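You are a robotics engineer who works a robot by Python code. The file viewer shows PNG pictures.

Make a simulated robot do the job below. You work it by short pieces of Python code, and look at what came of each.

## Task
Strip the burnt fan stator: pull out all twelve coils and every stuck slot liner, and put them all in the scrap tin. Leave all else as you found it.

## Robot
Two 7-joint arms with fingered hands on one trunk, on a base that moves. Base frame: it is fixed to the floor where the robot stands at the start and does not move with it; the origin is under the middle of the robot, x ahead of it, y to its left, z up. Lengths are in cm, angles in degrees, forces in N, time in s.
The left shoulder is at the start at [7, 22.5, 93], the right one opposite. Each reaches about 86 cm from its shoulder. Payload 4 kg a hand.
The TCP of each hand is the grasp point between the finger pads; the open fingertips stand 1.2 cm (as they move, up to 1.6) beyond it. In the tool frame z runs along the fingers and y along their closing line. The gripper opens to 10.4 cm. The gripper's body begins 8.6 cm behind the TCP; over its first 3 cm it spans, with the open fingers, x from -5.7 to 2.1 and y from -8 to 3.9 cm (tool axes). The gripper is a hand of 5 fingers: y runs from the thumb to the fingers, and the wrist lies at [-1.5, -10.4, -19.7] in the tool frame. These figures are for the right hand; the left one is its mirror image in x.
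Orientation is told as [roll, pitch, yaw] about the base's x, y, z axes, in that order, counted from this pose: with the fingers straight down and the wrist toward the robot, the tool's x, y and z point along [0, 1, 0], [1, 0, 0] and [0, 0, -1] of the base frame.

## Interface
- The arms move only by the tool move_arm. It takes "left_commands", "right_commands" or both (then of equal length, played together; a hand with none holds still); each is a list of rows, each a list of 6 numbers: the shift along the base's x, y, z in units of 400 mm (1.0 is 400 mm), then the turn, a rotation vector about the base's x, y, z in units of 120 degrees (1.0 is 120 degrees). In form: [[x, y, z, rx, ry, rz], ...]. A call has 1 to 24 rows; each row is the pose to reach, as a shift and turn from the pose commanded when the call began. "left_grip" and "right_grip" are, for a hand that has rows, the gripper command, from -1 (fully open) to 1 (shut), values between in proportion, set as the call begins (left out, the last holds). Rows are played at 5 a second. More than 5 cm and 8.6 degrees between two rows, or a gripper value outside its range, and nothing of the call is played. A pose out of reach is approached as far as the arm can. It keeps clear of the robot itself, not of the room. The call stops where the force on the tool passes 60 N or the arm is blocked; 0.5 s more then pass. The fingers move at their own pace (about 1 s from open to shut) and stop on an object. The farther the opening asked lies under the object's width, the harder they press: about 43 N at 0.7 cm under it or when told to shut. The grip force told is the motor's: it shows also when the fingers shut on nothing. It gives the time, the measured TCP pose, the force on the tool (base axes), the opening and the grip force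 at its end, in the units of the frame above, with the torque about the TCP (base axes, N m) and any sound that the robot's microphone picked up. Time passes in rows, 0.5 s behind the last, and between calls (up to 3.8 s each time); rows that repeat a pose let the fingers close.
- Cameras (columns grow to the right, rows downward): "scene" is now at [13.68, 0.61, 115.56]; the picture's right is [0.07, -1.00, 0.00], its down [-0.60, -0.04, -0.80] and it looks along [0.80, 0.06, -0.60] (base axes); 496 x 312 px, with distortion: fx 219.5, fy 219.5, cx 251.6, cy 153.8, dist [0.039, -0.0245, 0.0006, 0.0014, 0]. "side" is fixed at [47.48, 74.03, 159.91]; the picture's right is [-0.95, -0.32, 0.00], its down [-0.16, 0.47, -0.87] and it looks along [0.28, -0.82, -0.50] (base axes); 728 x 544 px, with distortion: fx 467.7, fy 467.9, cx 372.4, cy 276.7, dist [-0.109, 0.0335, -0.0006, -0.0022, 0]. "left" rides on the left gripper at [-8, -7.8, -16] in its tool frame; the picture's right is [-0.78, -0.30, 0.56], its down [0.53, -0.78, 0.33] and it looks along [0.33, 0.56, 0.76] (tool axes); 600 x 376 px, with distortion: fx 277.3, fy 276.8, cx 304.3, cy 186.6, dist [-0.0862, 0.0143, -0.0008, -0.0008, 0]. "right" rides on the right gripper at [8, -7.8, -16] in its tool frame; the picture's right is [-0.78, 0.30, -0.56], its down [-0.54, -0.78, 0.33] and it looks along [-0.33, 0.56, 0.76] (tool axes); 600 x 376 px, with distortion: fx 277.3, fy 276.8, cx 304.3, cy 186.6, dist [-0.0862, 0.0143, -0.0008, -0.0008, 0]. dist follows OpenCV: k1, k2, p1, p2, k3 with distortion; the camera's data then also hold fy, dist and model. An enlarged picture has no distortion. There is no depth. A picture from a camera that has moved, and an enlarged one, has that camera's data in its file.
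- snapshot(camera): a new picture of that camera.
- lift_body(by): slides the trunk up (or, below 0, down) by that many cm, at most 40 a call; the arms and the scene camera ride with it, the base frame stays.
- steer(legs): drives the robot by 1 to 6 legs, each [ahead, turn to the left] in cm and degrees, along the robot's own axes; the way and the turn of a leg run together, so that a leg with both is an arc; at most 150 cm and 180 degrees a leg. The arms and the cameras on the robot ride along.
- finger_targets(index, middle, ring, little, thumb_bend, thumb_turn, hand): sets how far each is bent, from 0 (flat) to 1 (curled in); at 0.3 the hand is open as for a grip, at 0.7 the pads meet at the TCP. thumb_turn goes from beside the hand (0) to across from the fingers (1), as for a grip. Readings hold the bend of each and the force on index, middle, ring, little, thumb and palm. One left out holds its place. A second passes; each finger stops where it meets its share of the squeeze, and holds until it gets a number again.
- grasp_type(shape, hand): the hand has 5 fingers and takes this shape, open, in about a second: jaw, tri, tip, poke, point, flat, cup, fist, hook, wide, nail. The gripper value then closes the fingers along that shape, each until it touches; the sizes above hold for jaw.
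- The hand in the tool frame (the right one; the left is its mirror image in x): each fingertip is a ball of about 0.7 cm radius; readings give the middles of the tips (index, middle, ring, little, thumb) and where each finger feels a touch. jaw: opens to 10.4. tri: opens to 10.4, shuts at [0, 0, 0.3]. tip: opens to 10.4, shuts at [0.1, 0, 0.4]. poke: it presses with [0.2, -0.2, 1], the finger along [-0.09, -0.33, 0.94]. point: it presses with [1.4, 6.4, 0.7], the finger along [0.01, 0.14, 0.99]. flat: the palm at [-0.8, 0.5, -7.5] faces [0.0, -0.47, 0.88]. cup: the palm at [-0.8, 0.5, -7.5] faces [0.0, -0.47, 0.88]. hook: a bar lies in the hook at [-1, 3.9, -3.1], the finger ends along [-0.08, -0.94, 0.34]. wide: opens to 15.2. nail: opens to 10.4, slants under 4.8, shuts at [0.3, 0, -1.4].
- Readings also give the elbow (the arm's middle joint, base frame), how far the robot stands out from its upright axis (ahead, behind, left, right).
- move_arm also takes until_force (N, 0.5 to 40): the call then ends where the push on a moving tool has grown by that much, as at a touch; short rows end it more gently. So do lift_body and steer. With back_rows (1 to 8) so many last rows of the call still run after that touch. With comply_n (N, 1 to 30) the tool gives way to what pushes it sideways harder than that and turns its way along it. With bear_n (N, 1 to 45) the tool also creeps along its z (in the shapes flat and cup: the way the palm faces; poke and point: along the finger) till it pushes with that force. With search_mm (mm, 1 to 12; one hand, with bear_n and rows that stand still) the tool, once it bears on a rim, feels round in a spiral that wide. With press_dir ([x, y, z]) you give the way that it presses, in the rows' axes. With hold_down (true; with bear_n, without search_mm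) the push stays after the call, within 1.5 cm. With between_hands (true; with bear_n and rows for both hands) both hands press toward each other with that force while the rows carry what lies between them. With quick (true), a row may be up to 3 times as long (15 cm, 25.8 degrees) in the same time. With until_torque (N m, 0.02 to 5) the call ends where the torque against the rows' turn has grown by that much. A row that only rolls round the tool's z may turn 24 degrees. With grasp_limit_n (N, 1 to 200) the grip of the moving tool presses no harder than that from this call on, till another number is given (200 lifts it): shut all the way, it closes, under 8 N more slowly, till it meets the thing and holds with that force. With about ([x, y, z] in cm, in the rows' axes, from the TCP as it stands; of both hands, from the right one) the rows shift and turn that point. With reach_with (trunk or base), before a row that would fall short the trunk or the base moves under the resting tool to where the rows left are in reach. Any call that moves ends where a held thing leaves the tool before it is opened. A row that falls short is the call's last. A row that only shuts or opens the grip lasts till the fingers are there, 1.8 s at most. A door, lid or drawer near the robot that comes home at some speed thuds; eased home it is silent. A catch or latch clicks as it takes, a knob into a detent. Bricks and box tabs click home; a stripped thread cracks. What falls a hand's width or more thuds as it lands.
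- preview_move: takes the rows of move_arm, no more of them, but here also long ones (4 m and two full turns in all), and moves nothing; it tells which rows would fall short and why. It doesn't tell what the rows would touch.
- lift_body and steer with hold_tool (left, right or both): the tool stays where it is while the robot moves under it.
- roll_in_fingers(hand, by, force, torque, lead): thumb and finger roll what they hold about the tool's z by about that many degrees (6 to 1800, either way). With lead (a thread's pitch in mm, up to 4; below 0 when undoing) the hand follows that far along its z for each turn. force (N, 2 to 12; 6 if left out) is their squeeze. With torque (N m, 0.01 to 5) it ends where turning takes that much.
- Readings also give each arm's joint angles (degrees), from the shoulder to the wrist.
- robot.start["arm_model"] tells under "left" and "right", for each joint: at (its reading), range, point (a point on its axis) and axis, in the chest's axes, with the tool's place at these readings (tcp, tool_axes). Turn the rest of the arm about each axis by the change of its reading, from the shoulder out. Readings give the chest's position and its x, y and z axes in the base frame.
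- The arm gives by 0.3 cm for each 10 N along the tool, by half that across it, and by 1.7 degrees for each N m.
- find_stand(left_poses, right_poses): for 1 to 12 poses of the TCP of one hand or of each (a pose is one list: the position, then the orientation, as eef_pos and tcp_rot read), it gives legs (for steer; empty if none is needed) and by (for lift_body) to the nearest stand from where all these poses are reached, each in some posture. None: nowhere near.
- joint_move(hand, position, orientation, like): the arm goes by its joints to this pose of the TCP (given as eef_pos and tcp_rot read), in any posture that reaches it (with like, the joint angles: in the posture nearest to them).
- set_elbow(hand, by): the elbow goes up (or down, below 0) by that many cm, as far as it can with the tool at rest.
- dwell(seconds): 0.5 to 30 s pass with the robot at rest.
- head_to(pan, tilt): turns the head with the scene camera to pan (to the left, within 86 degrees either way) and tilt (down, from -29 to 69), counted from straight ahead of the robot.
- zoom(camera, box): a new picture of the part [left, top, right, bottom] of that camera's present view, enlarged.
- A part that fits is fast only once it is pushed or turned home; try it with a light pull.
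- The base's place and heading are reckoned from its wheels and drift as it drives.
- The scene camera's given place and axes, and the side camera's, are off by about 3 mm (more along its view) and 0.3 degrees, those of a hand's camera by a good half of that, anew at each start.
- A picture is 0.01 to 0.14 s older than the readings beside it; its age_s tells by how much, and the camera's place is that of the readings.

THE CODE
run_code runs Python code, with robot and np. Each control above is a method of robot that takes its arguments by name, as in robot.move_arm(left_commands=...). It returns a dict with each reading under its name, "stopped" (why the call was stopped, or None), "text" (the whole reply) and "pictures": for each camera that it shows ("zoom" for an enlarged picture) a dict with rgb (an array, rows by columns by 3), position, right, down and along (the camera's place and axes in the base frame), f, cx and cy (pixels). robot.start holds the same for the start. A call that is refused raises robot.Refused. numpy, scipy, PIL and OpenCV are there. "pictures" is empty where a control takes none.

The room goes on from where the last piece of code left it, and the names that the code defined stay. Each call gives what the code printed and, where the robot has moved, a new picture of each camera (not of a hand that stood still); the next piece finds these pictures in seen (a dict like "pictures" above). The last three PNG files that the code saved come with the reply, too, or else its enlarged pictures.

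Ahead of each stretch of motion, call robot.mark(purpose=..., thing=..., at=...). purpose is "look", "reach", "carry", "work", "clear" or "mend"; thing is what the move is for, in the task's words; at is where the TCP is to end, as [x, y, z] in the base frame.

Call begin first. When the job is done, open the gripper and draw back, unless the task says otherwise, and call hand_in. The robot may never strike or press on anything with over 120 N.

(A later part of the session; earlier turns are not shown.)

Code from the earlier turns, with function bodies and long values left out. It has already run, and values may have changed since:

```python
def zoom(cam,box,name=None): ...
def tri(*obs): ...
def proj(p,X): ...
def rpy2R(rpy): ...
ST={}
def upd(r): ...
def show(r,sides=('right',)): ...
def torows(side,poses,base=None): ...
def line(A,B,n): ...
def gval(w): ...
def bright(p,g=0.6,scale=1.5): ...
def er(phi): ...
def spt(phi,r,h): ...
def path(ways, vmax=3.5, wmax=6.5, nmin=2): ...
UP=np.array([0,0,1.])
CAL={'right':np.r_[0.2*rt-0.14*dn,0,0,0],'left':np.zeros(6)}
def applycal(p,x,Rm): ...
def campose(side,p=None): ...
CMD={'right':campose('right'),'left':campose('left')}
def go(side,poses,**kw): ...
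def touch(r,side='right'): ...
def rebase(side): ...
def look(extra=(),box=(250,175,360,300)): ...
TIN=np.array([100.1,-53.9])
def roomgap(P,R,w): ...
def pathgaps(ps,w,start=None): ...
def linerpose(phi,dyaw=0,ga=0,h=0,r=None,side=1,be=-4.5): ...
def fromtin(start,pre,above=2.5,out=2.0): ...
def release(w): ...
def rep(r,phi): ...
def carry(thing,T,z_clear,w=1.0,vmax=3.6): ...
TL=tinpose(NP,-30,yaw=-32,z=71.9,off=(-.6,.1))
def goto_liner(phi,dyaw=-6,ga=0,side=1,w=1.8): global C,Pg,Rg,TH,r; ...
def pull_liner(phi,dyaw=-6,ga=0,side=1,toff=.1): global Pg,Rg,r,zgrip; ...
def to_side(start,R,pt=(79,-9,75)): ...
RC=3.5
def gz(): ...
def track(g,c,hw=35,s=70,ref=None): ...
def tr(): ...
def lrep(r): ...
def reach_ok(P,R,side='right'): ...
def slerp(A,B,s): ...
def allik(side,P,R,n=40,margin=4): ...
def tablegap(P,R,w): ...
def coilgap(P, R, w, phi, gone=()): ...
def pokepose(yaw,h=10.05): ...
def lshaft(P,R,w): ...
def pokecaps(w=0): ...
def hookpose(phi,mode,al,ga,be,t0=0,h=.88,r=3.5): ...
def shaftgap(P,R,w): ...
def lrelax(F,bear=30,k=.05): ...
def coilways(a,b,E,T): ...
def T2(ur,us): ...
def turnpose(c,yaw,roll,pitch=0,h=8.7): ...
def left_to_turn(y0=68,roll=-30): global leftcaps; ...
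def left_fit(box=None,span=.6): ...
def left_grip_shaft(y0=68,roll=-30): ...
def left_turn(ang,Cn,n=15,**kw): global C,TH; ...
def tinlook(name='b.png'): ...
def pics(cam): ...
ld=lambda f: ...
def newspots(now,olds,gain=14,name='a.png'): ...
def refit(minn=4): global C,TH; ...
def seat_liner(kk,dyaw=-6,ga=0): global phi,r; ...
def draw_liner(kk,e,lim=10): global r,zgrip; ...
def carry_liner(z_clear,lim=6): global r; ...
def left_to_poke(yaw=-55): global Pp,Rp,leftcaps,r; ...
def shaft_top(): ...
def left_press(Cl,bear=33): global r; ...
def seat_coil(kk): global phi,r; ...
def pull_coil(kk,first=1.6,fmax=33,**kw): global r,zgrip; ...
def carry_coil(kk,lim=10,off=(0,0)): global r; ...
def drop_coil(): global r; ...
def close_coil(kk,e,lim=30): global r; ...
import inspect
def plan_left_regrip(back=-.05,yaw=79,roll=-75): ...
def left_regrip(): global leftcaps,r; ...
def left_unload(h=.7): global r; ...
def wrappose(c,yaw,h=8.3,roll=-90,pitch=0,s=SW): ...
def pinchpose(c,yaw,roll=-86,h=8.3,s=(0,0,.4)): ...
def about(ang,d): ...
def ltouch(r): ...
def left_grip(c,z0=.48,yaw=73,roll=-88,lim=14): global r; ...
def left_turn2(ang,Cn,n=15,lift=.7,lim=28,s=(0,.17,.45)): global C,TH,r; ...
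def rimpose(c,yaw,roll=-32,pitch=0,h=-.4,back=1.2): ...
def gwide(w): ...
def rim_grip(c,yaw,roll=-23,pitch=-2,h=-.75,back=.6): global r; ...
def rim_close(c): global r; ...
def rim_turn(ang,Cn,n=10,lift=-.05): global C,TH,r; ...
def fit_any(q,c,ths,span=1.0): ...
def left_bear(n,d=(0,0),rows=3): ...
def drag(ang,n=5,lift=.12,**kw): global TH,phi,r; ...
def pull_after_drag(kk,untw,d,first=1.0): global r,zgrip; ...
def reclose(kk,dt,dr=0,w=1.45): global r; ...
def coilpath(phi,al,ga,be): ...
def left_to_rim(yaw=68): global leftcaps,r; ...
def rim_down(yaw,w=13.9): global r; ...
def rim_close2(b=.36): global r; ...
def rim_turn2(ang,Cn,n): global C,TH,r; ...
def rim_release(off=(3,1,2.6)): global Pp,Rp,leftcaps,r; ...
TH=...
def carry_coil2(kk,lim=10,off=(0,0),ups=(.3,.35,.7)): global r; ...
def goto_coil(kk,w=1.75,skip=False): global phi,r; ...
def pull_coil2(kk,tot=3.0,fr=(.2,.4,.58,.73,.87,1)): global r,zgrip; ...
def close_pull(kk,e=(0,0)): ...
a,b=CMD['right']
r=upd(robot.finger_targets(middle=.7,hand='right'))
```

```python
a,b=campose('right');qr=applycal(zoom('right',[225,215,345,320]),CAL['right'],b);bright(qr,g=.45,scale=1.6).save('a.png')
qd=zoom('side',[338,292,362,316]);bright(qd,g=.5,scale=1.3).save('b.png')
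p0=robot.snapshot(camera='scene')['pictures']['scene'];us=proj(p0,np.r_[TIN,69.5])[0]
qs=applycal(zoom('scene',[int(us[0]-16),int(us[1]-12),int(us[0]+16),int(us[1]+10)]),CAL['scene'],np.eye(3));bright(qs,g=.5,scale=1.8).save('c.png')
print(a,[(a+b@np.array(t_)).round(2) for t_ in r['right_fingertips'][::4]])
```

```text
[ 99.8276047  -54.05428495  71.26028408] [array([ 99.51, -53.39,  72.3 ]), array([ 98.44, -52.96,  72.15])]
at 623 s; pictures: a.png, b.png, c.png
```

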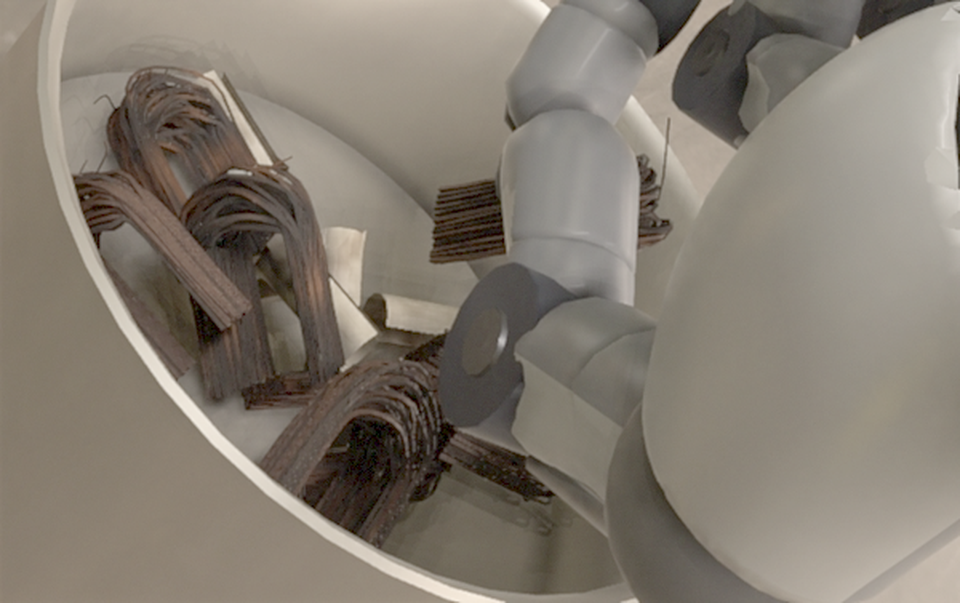

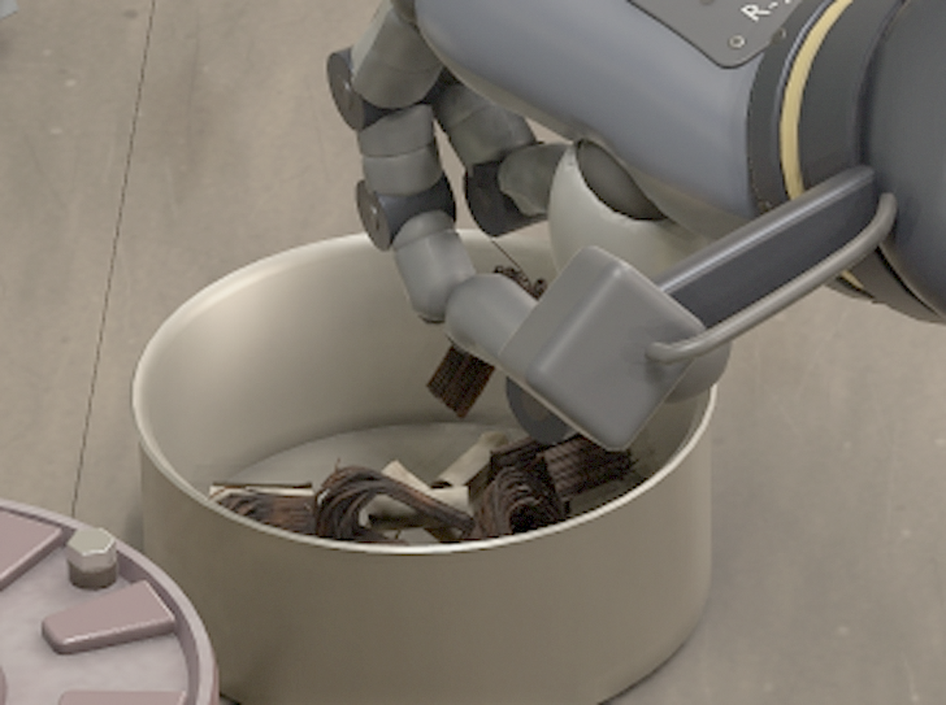

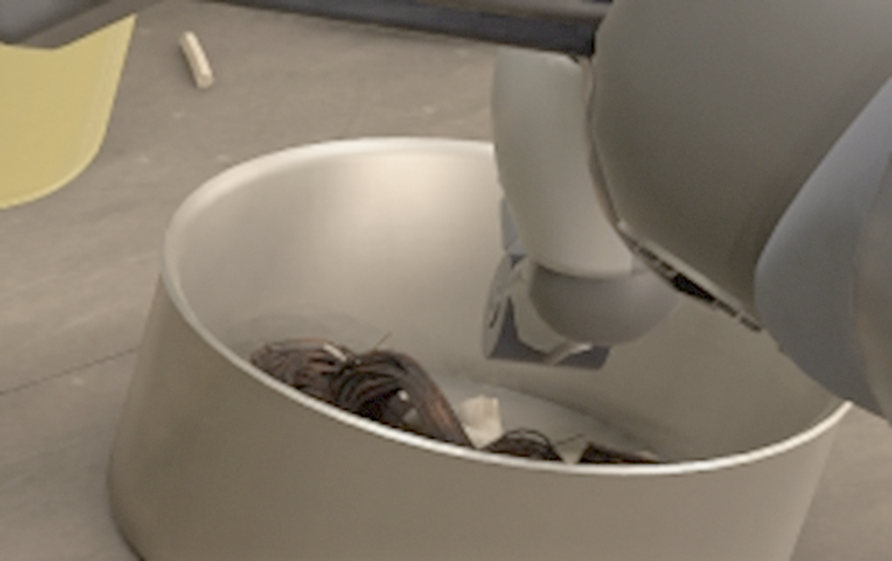

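```python
a,b=campose('right')
# side camera offset from the thumb/index meeting point
Xi=a+b@np.array(r['right_fingertips'][0]);ui=proj(qd,Xi)[0]*1.3;Xt=a+b@np.array(r['right_fingertips'][4]);print(ui,proj(qd,Xt)[0]*1.3)
off=np.array([441,287])-ui;print(off)
for n_,(ur_,ud_) in dict(foot1=((436,188),(427,385)),foot2=((430,262),(461,416)),arch=((655,200),(520,275)),heap=((400,360),(515,475))).items():
    X,e_=tri((qr,ur_[0]/1.6,ur_[1]/1.6),(qd,(ud_[0]-off[0])/1.3,(ud_[1]-off[1])/1.3));print(n_,X,e_,(b.T@(X-a)).round(2))
```

```text
[441.992434   262.00296484] [486.98250992 290.80593139]
[-0.992434   24.99703516]
foot1 [ 99.71 -53.12  70.18] [0.06, 0.06] [ 0.73 -1.05  0.65]
foot2 [ 98.97 -52.98  69.73] [0.07, 0.07] [ 0.45 -1.89  0.69]
arch [ 99.24 -56.69  70.6 ] [0.03, 0.03] [-2.56  0.45  1.  ]
heap [ 97.8  -52.32  69.2 ] [0.12, 0.12] [ 0.4  -3.31  0.48]
at 623 s; pictures: none, as the robot has not moved
```

```python
a,b=rebase('right');TT=np.array([.3,-1.75,-1.5])
def scrapepose(rad,pitch,z=70.85,yaw=-32):
    R=rpy2R([0,pitch,yaw]);u_=-er(yaw);return np.r_[TIN,z]+u_*rad-R@TT,R
for pitch in (0,-4,-8,-12):
    A=scrapepose(3.6,pitch);B=scrapepose(6.3,pitch);Mid=scrapepose(2.8,(pitch-30)/2,z=71.7)
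    ps=path([(a,b),Mid,A],vmax=1,wmax=6)+line(A,B,6)
    print(pitch,len(ps),robot.preview_move(right_commands=torows('right',ps,CMD['right']))['text'].split('\n')[0][:140],[round(float(roomgap(p_,t_,2.2)['tin']),2) for p_,t_ in ps])
```

```text
0 11 right hand would fall short: row 2, 3, 4, 5, 6, 7, 8, 9, 10, 11 (row 2: the arm is stretched; short by 0.3 cm and 6.0 degrees; no clear post [0.75, 1.02, 1.2, 1.05, 0.79, 0.74, 0.67, 0.56, 0.49, 0.61, 0.77]
-4 11 right hand would fall short: row 2, 3, 4, 5, 6, 7, 8, 9, 10, 11 (row 2: the arm is stretched; short by 0.3 cm and 5.0 degrees; no clear post [0.73, 0.95, 1.09, 0.93, 0.68, 0.66, 0.6, 0.54, 0.49, 0.61, 0.77]
-8 10 right hand would fall short: row 2, 3, 4, 5, 6, 7, 8, 9, 10 (row 2: the arm is stretched; short by 0.4 cm and 6.0 degrees; the last pose is  [0.75, 0.95, 0.87, 0.57, 0.55, 0.53, 0.5, 0.49, 0.62, 0.78]
-12 9 right hand would fall short: row 2, 3, 4, 5, 6 (row 2: the arm is stretched; short by 0.8 cm and 7.0 degrees; another posture of the arm rea [0.76, 0.83, 0.46, 0.44, 0.45, 0.47, 0.48, 0.62, 0.78]
at 623 s; pictures: scene, side
```

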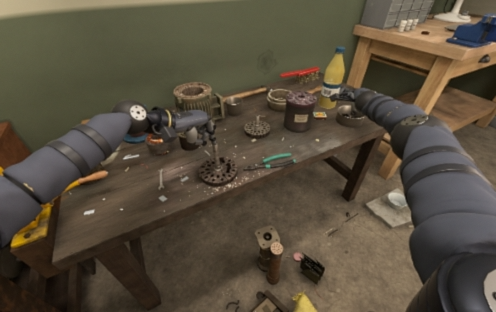

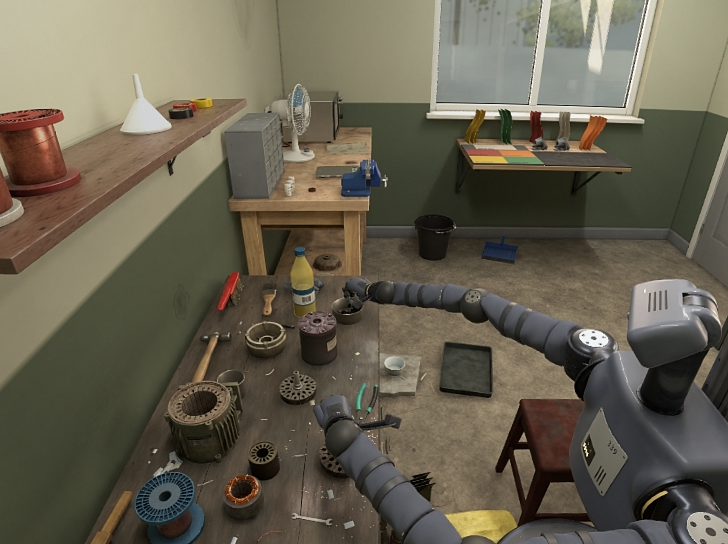

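```python
r=upd(robot.finger_targets(index=.55,middle=.7,hand='right'));print(r['right_finger forces'],r['right_fingertips'],touch(r),r['right_bend'])
r=upd(robot.finger_targets(thumb_bend=1.0,hand='right'));print(r['right_finger forces'],r['right_fingertips'],touch(r),r['right_bend'])
tinlook('a.png');bright(zoom('side',[326,284,368,326]),g=.6,scale=1.1).save('b.png')
```

```text
[0.0, 0.1, 0.1, 0.1, 0.8, 0.0] [[0.37, 1.14, -0.5], [-0.9, -0.32, -3.89], [-2.49, -0.77, -5.75], [-3.61, -0.79, -6.4], [0.3, -1.17, -1.69]] ['left_mean force: [2.99, -2.76, 32.68]', 'right_mean force: [0.01, -0.24, -0.12]', 'right_touch: [-, -, -, -, [-0.1, -0.9, -0.95]]'] [0.72, 0.88, 0.97, 0.98, 1.0, 1.0]
[0.1, 0.3, 0.0, 0.1, 2.1, 0.1] [[0.62, 1.82, 0.02], [-0.88, -0.42, -3.68], [-2.49, -0.77, -5.75], [-3.61, -0.79, -6.4], [0.31, -0.18, -1.8]] ['left_mean force: [2.85, -2.89, 32.7]', 'right_mean force: [0.27, 0.0, -0.22]', 'right_touch: [-, -, -, -, [-0.14, 0.13, -1.01]]'] [0.65, 0.87, 0.97, 0.98, 1.0, 1.0]
at 626 s; pictures: scene, right, side, a.png, b.png
```

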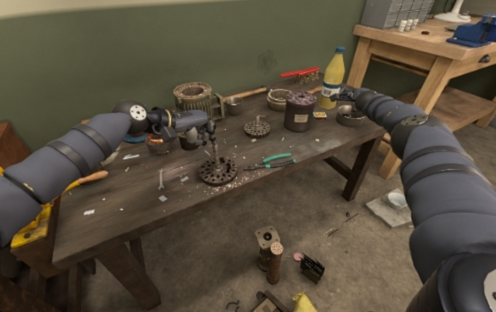

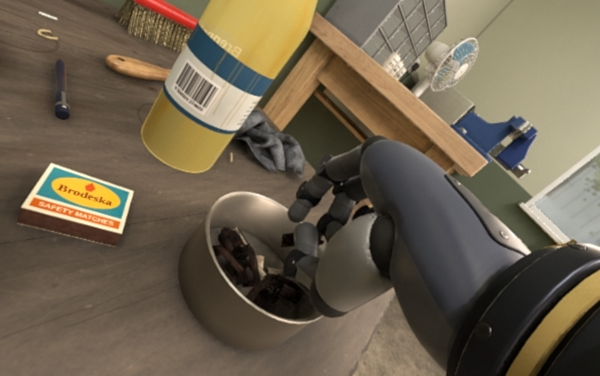

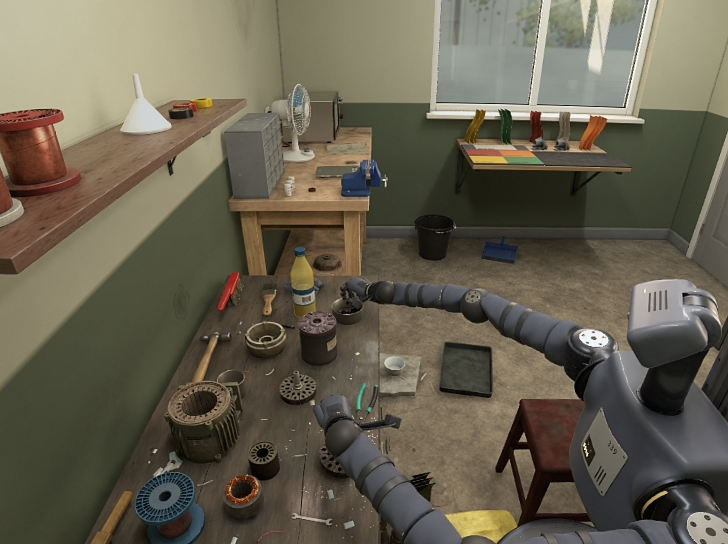

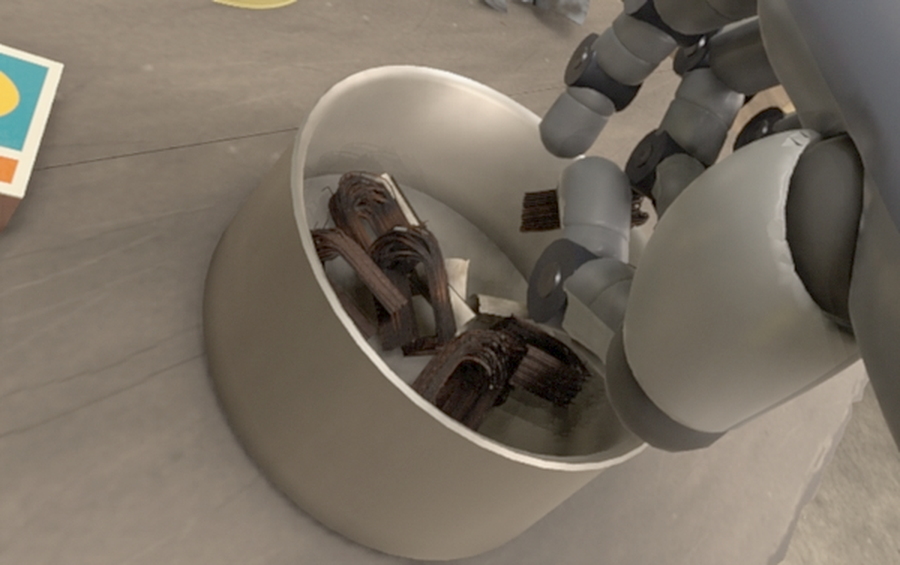

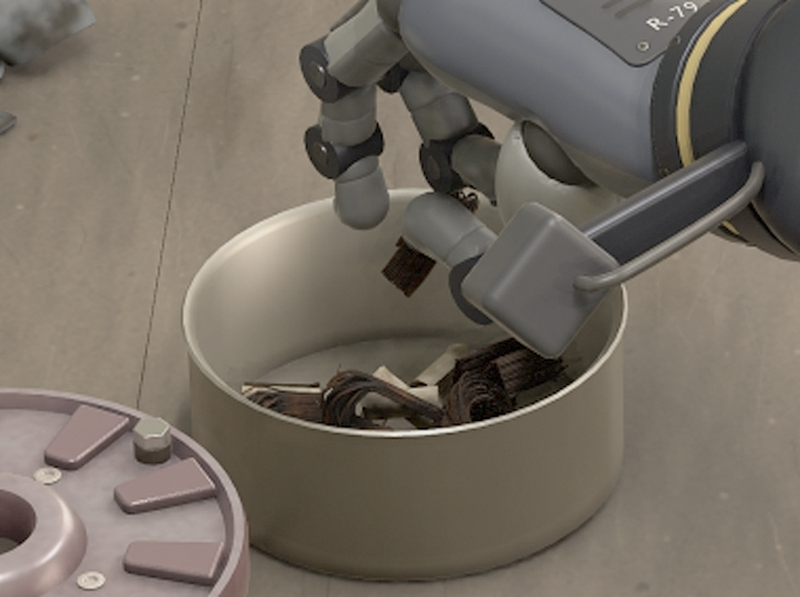

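```python
r=upd(robot.dwell(seconds=1.2));print(r['right_finger forces'],r['right_fingertips'],touch(r),r['right_bend'])
tinlook('a.png');bright(zoom('side',[326,284,368,326]),g=.6,scale=1.1).save('b.png')
```

```text
[0.0, 0.9, 0.1, 0.1, 11.3, 0.0] [[0.63, 2.38, 0.38], [-0.91, -0.36, -3.16], [-2.49, -0.77, -5.75], [-3.61, -0.79, -6.4], [0.28, -0.19, -1.66]] ['left_mean force: [3.21, -2.7, 32.6]', 'right_mean force: [0.09, -0.04, -0.18]', 'right_touch: [-, [-0.9, 0.84, -1.38], -, -, [0.08, 0.16, -0.96]]'] [0.57, 0.85, 0.97, 0.98, 0.97, 1.0]
at 627 s; pictures: scene, right, side, a.png, b.png
```

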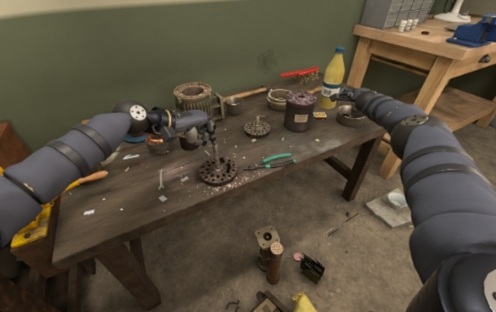

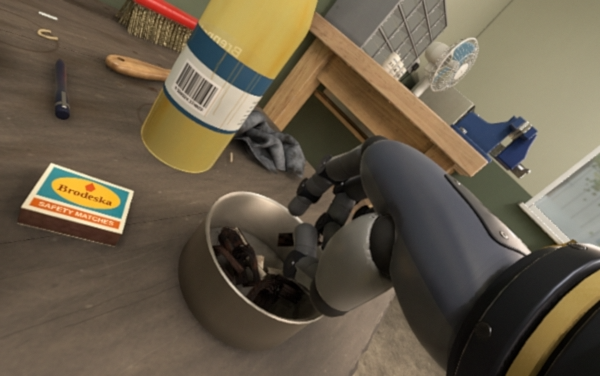

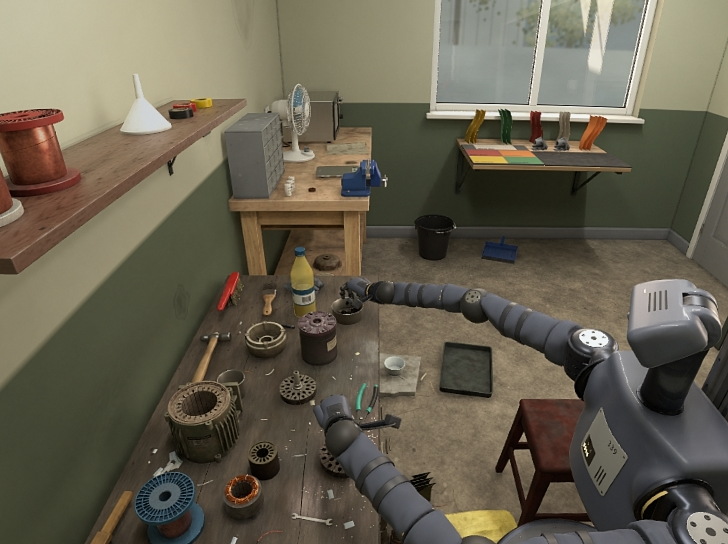

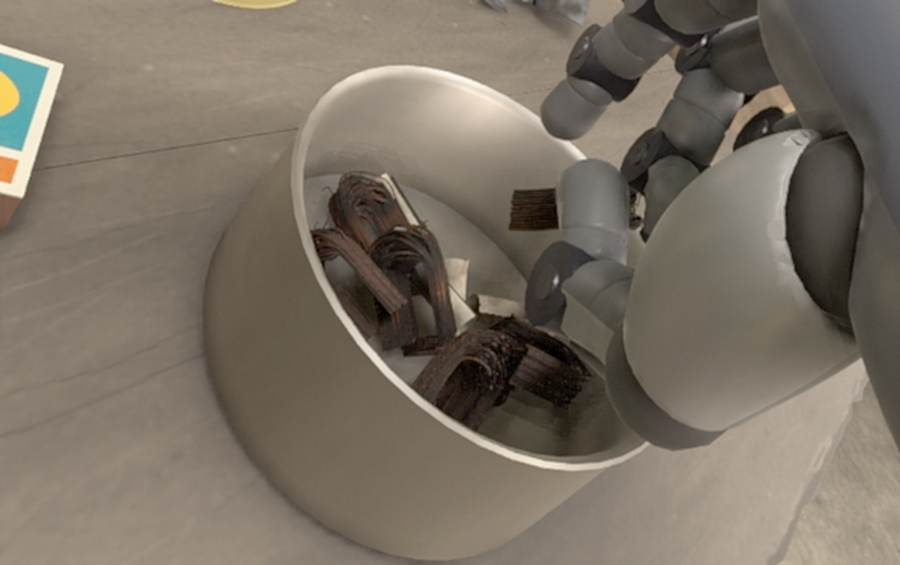

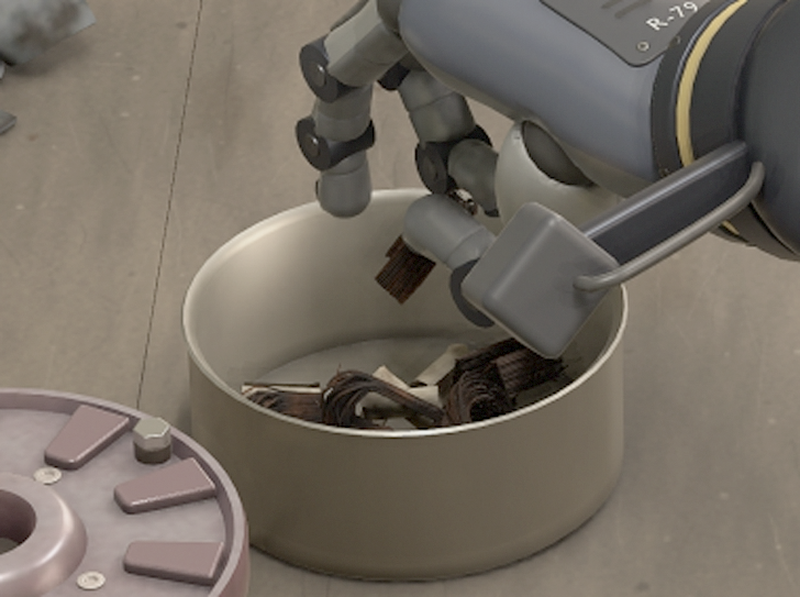

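```python
r=upd(robot.finger_targets(middle=.66,hand='right'));print(r['right_finger forces'],r['right_fingertips'],touch(r),r['right_bend'])
if r['right_finger forces'][4]>.3:
    r=upd(robot.dwell(seconds=1.0));print(r['right_finger forces'],r['right_fingertips'],touch(r),r['right_bend'])
tinlook('a.png');bright(zoom('side',[326,284,368,326]),g=.6,scale=1.1).save('b.png')
```

```text
[0.1, 1.5, 0.1, 0.0, 8.9, 0.0] [[0.57, 2.6, 0.35], [-0.95, -0.06, -2.51], [-2.49, -0.77, -5.75], [-3.61, -0.79, -6.4], [0.28, -0.19, -1.66]] ['left_mean force: [2.81, -2.65, 32.84]', 'right_mean force: [-0.02, 0.31, -0.05]', 'right_touch: [-, [-0.49, -0.2, -2.0], -, -, [-0.13, 0.08, -1.24]]'] [0.56, 0.81, 0.97, 0.98, 0.57, 1.0]
[0.0, 0.0, 0.0, 0.0, 0.1, 0.0] [[0.57, 2.6, 0.35], [-1.02, 0.33, -2.14], [-2.49, -0.77, -5.75], [-3.61, -0.79, -6.4], [0.28, -0.16, -1.77]] ['left_mean force: [2.87, -2.58, 32.63]', 'right_mean force: [0.32, 0.06, -0.19]'] [0.56, 0.79, 0.97, 0.98, 0.57, 1.0]
at 629 s; pictures: scene, side, a.png, b.png
```

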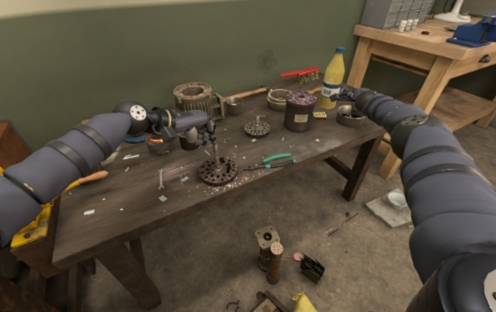

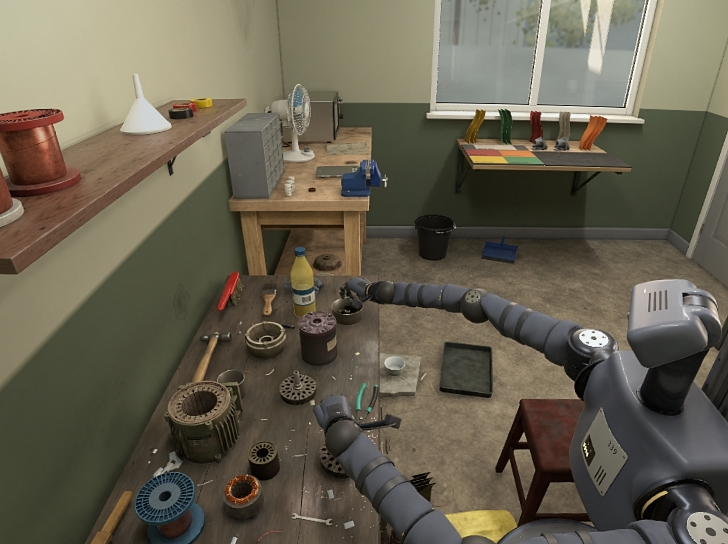

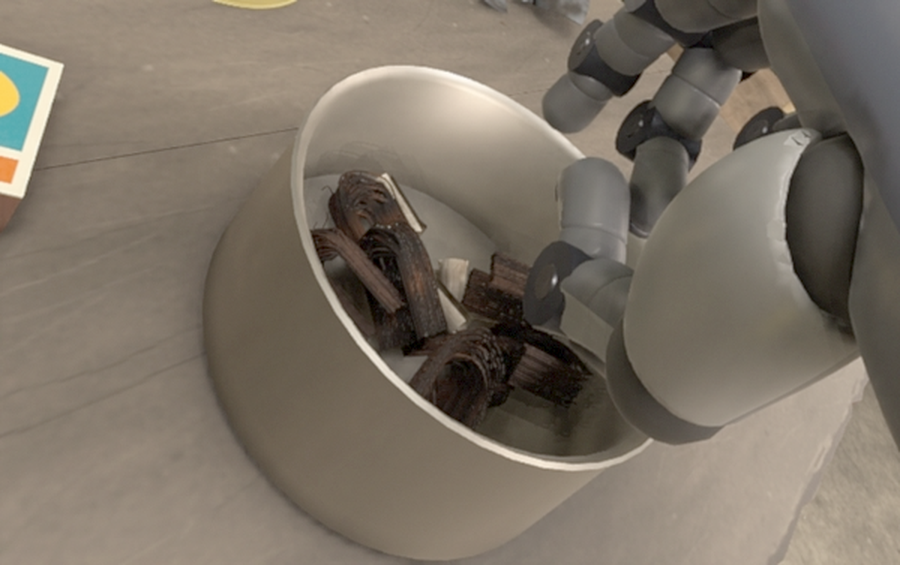

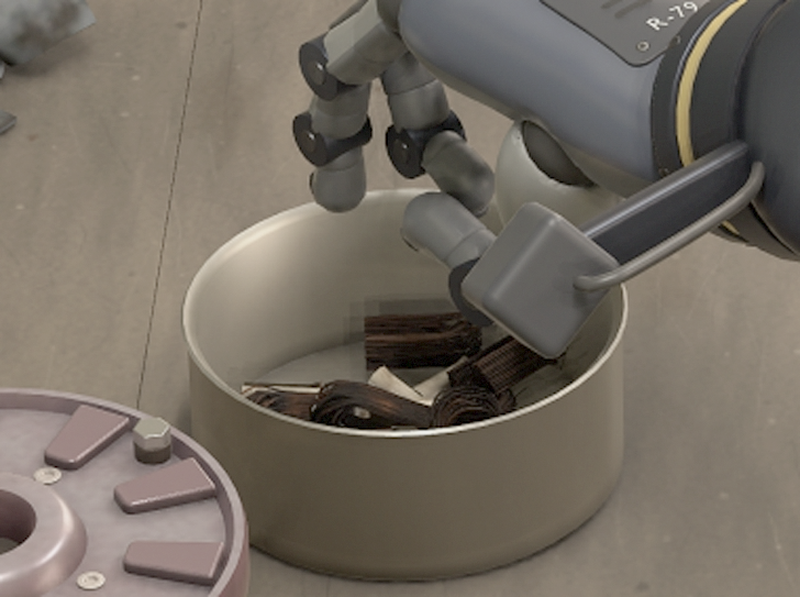

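```python
src=inspect.getsource(goto_coil).replace("grip=gval(w));","grip=gval(w),grasp_limit_n=30);").replace("P=P+er(phi)*.2","P=P+er(phi)*.15");exec(src)
kk=150+360;AL=30;T0=-.1
ok=goto_coil(kk);print(ok,r['right_fingertips'],r['right_shape'])
if ok and r['right_fingertips'][1][2]<-4: e=seat_coil(kk);print(r['left_wrist_force'],r['right_joint angles'])
```

```text
17 {'motor': 5.4, 'bottle': 9.1, 'st2': 7.6, 'tin': 1.1, 'table': 2.0, 'shaft': 0.2, 'left': 1.2}
(array([  78.869,    3.573, -275.847]), 9, 0.004)
t 633.9 tcp [77.95, 0.03, 67.36] F(r,t,z) [-0.3, 0.1, 0.8] w 1.71 gf 0.1 ff [0.1, 0.1] tips [[2.17, 1.03, 2.3], [5.14, -0.53, 2.02]] touch None [] 
left [4.1, -2.2, 32.8] [-0.23, 0.37, 0.41]
True [[0.39, 1.61, -1.41], [-0.9, -0.4, -4.66], [-2.48, -0.69, -5.48], [-3.58, -0.79, -6.17], [0.28, -1.76, -1.52]] nail
(array([  78.915,    3.681, -275.914]), 8, 0.011)
t 635.2 tcp [77.69, 0.05, 66.14] F(r,t,z) [1.1, -0.7, 6.4] w 1.73 gf 0.0 ff [0.1, 6.2] tips [[2.03, 0.69, 1.05], [4.92, -0.72, 0.86]] touch [[5.11, -0.61, 0.06]] [] 
err [ 0.03 -0.08]
[3.6, -2.5, 31.7] [98.5, 52.7, -119.6, 94.4, -90.9, 22.2, -154.7]
at 635 s; pictures: scene, right, side, a.png
```

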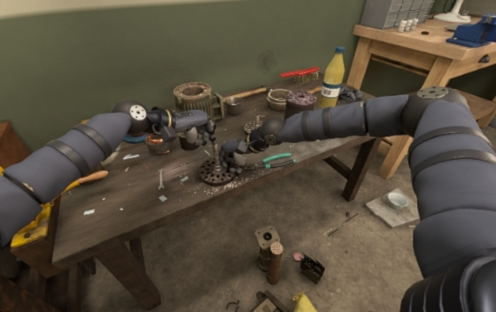

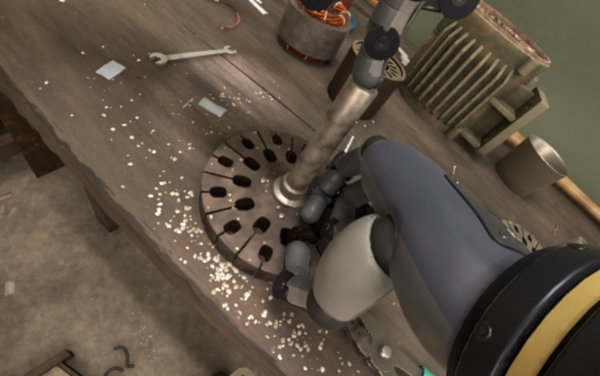

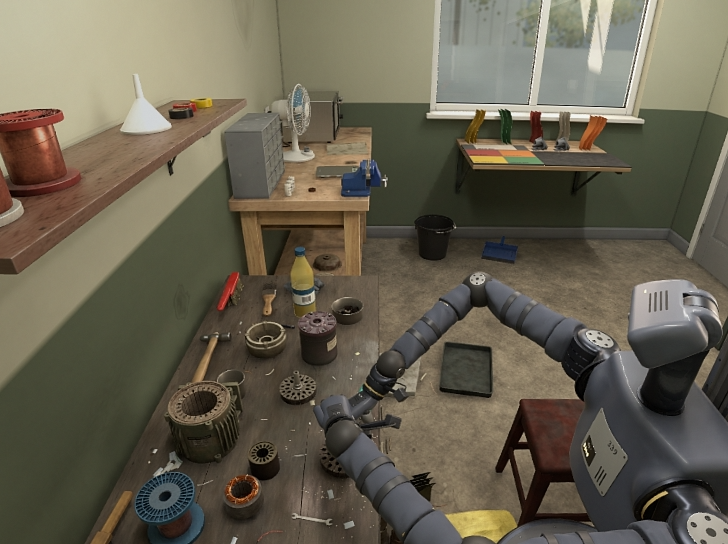

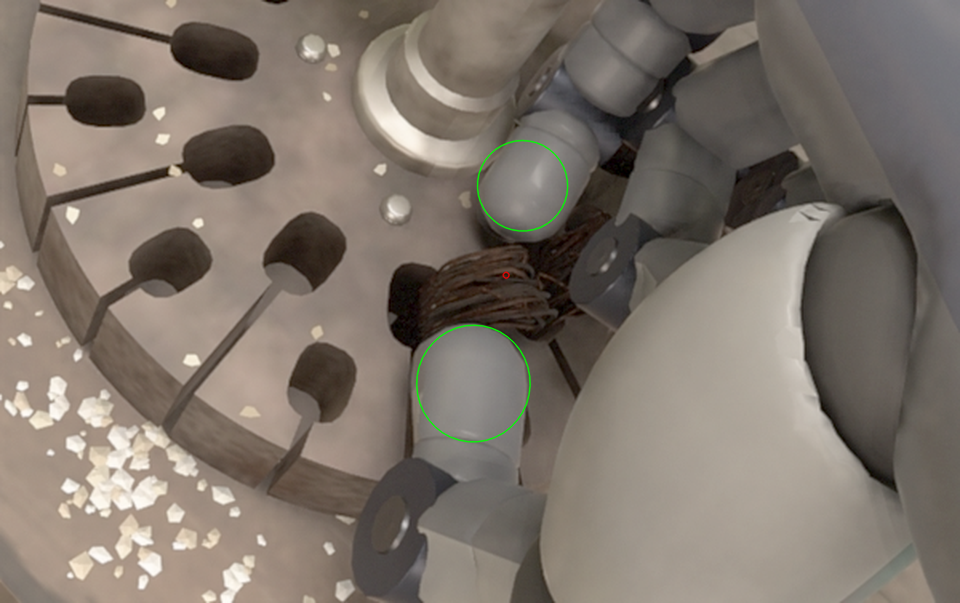

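```python
import inspect
print(kk,TH,AL,T0,ST['right_fingertips'][::4])
tp,tc=close_coil(kk,np.array([0,-.125]))
hook=len(tc)>1 and tc[0][2]>.68 and tp[0][0]>2.42;print('hook',hook,tp,tc)
look([spt(TH+kk,RC,1.15)],box=(235,170,365,300))
```

```text
510 -260.914 30 -0.1 [[0.39, 1.61, -1.41], [0.21, -1.6, -1.61]]
t 637.9 tcp [77.54, 0.4, 66.26] F(r,t,z) [-0.4, -2.1, 3.1] w 0.49 gf 30.3 ff [26.4, 26.7] tips [[2.96, -0.03, 0.95], [4.73, -0.64, 0.91]] touch [[3.2, 0.02, 1.0], [4.08, -0.84, 0.26]] [] 
[[0.45, 0.78, -1.37], [0.14, -1.06, -1.6]] ['left_mean force: [3.28, -2.82, 31.95]', 'right_mean force: [-1.78, 1.16, 3.13]', 'right_touch: [[0.31, 0.6, -1.47], -, -, -, [0.47, -0.66, -0.8]]']
hook True [[ 2.96 -0.03  0.95]
 [ 4.73 -0.64  0.91]] [[ 3.2   0.02  1.  ]
 [ 4.08 -0.84  0.26]]
at 638 s; pictures: scene, right, side, a.png
```

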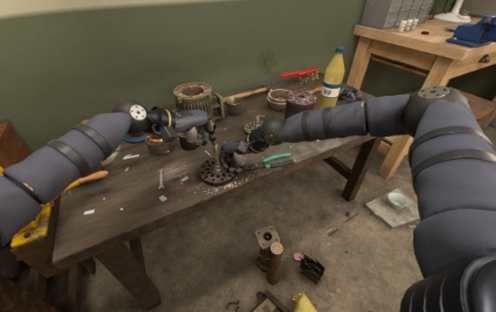

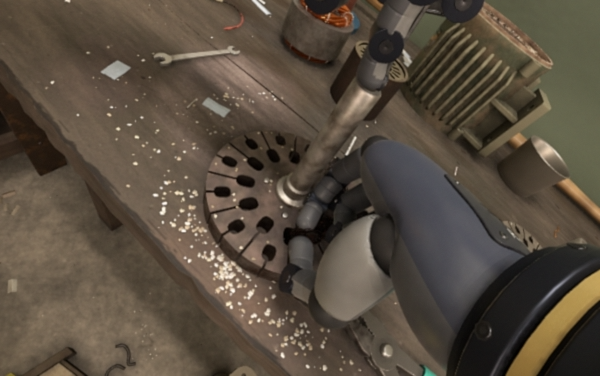

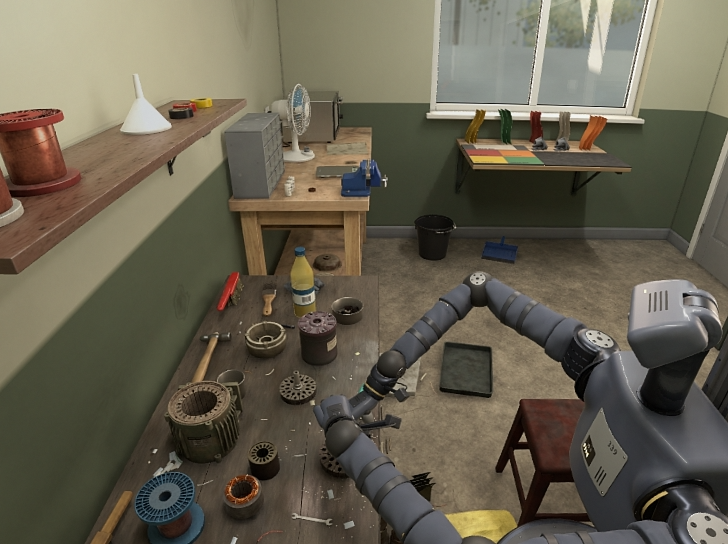

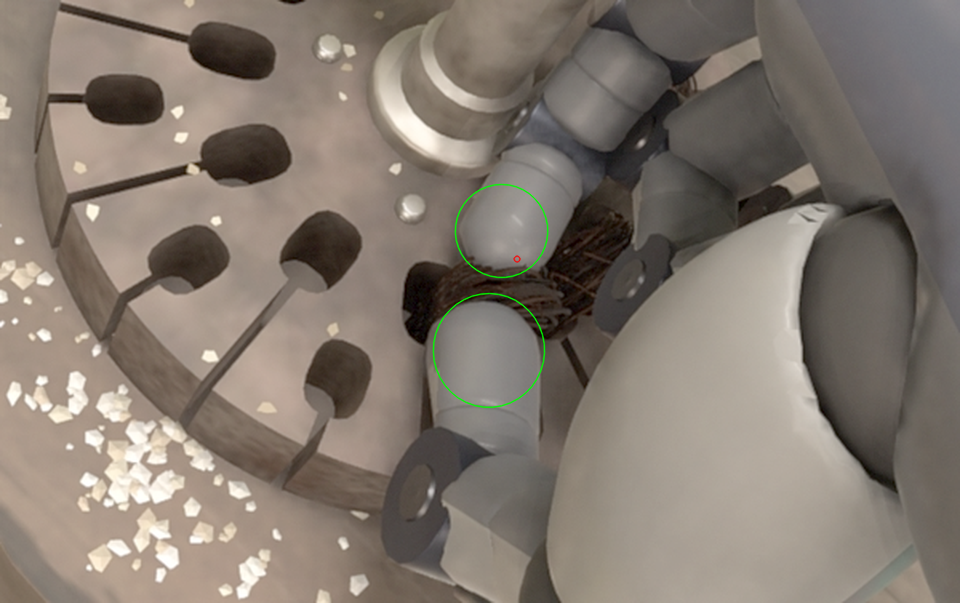

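```python
ok=pull_coil(kk,first=2.0);print(ok)
```

```text
t 639.4 tcp [77.44, 0.39, 66.66] F(r,t,z) [-5.2, -1.5, -20.2] w 0.0 gf 30.7 ff [27.8, 19.2] tips [[2.93, 0.15, 1.15], [4.62, -0.59, 1.13]] touch [[3.27, 0.06, 1.04], [4.0, -0.77, 0.57]] [] 
t 640.3 tcp [77.41, 0.37, 66.7] F(r,t,z) [-7.2, -1.5, -25.2] w 0.0 gf 30.1 ff [30.4, 21.3] tips [[2.94, 0.08, 1.23], [4.62, -0.66, 1.21]] touch [[3.25, -0.05, 1.09], [4.06, -0.9, 0.75]] [] 
     [[0.24, 0.91, -1.19], [0.08, -0.92, -1.36]] [-1.5, -2.4, 34.5]
t 641.9 tcp [77.96, -0.24, 68.72] F(r,t,z) [2.1, 4.2, 1.5] w 0.45 gf 25.8 ff [14.0, 7.1] tips [[3.21, 0.21, 3.66], [5.08, -0.09, 3.42]] touch [[3.55, 0.3, 3.04], [4.33, -0.14, 3.12]] ['heard: pop'] 
     [[0.82, 0.65, -1.46], [0.14, -1.13, -1.57]] [0.6, 0.5, 34.8]
rise 2.55 [[0.82, 0.65, -1.46], [0.14, -1.13, -1.57]] ['right_touch: [[0.44, 0.34, -0.94], -, -, -, [0.46, -0.54, -1.12]]', 'heard: pop']
True
at 642 s; pictures: scene, right, side, a.png, b.png
```

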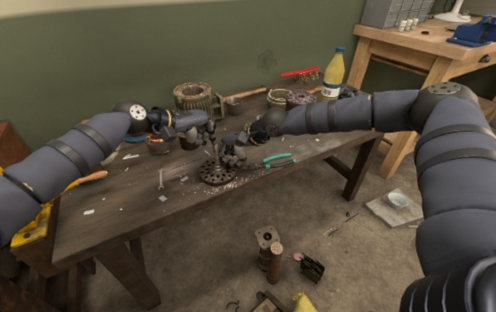

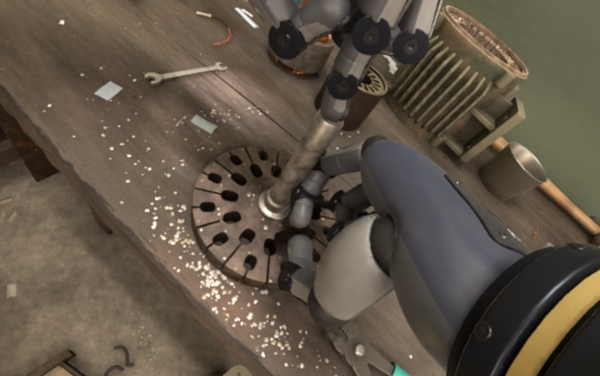

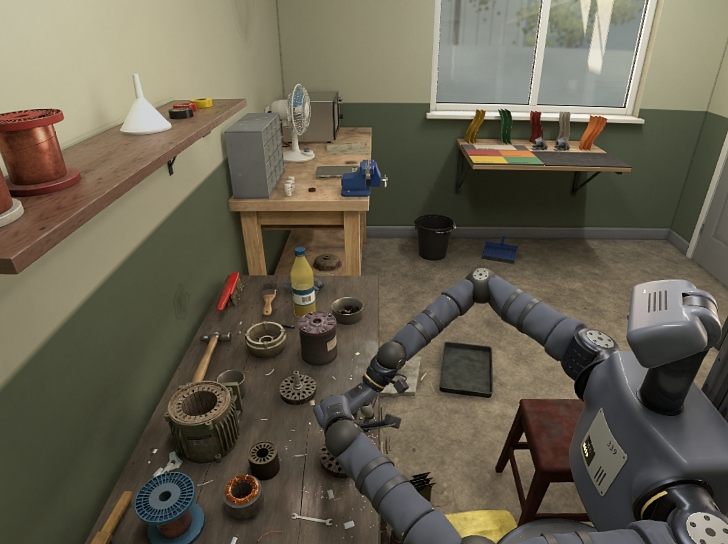

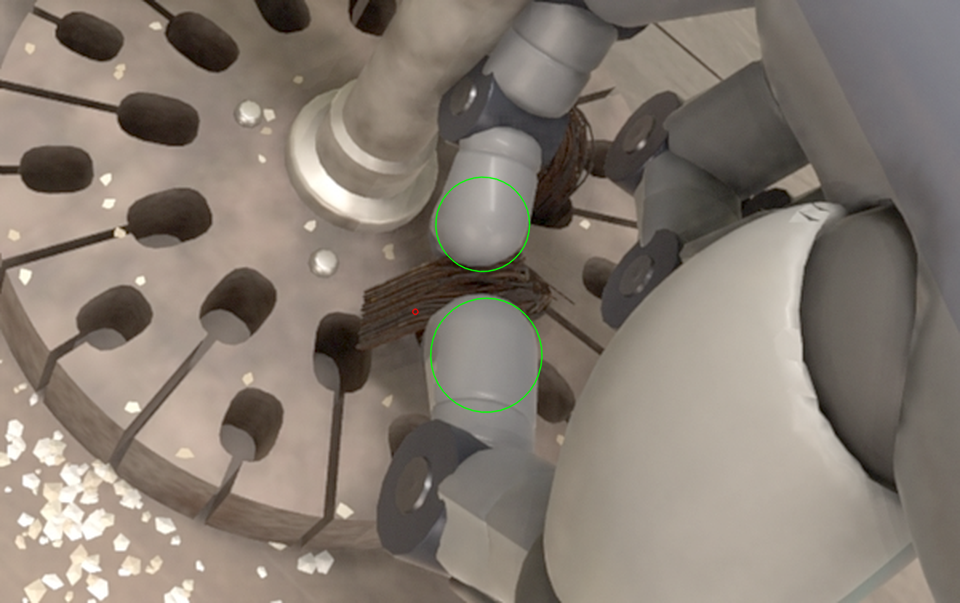

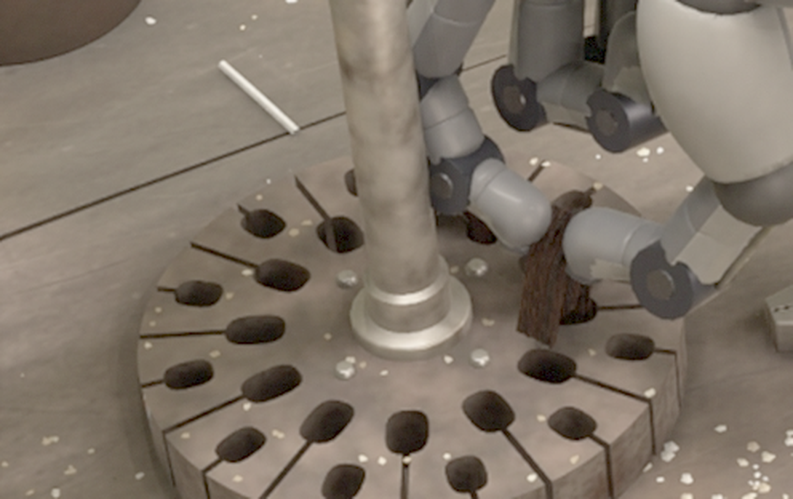

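```python
print(TL)
def plan_low(kk,off=(0,0)):
    phi=TH+kk;E=er(phi);a,b=rebase('right');CMD['left']=campose('left')
    X=np.r_[b[:2,0],0];X/=np.linalg.norm(X);T=(TL[0]+np.r_[off,0.0],TL[1])
    a1=a+UP*.45+E*.25
    ways=[(a1,b),(a1+UP*.7+E*1.3-X*.5,b),(np.array([81,-8,70.8]),slerp(b,T[1],.15)),(np.array([88,-28,71.]),slerp(b,T[1],.58)),(np.array([92,-42,73.3]),slerp(b,T[1],.85)),(T[0]+[-4.2,4.2,4],slerp(b,T[1],.95)),(T[0]+[-1,.9,2.4],T[1]),(T[0]+[.3,0,.4],T[1])]
    return [(a1,b)]+path(ways,vmax=3.8)
ps=plan_low(kk);print(len(ps),pathgaps(ps,.5));print([np.round(p_,1).tolist() for p_,_ in ps])
print(robot.preview_move(right_commands=torows('right',ps[:24],CMD['right']))['text'][:300])
```

```text
(array([ 99.65987399, -54.25365388,  71.30878222]), array([[ 0.52991926,  0.73443119,  0.42402405],
       [ 0.8480481 , -0.45892354, -0.26495963],
       [ 0.        ,  0.5       , -0.8660254 ]]))
18 {'motor': 1.7, 'bottle': 8.6, 'st2': 6.3, 'tin': 1.7, 'table': 3.5, 'shaft': 0.8, 'left': 1.1}
[[77.8, -0.3, 69.2], [77.7, -2.1, 70.0], [78.6, -4.4, 70.4], [80.5, -7.0, 70.8], [81.9, -10.2, 70.8], [83.3, -13.8, 70.9], [84.7, -17.8, 70.9], [86.1, -22.0, 70.9], [87.5, -26.4, 71.0], [88.8, -30.8, 71.2], [90.0, -35.1, 71.9], [91.1, -39.3, 72.7], [92.4, -43.3, 73.6], [93.8, -46.9, 74.7], [95.3, -49.8, 75.3], [97.3, -52.1, 74.7], [98.9, -53.6, 73.4], [100.0, -54.3, 71.7]]
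every row is in reach
right fingertips at the last pose, as now bent (base frame): [[99.9, -53.1, 73.4], [96.5, -53.0, 76.8], [95.3, -54.1, 77.3], [94.4, -54.9, 77.7], [98.3, -52.9, 72.7]]
at 642 s; pictures: scene, side
```

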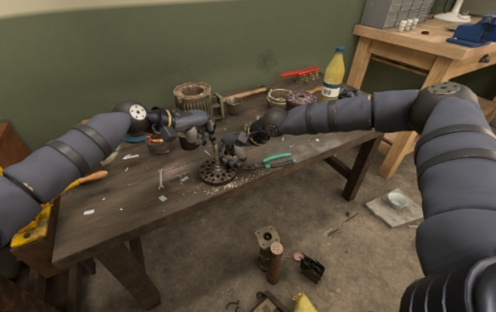

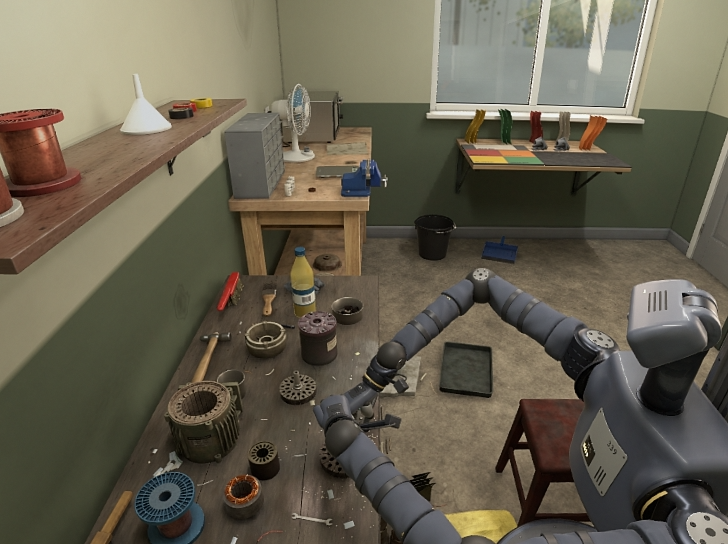

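```python
def carry_low(ps,lim=10):
    global r
    robot.mark(purpose='carry',thing='coil',at=list(ps[-1][0]))
    r=go('right',ps,grip=1,grasp_limit_n=lim);show(r);print(touch(r),r['right_fingertips'][::4])
    return r['stopped'] is None and min(r['right_finger forces'][::4])>1.0
ok=carry_low(ps);print(ok)
if ok: drop_coil()
else: tinlook('a.png')
```

```text
t 643.6 stopped stopped in row 7 (right hand): the held thing left the tool; the commanded pose is now the measured one
  right [81.02, -8.81, 70.84] [8.9, -8.8, 26.7] F [0.9, 0.1, -0.9] w 0.01 gf 10.6 ff [0.0, 0.1, 0.1, 0.1, 0.1, 0.0]
[] [[0.55, 0.23, -1.52], [0.21, -0.64, -1.61]]
False
at 644 s; pictures: scene, right, side, a.png
```

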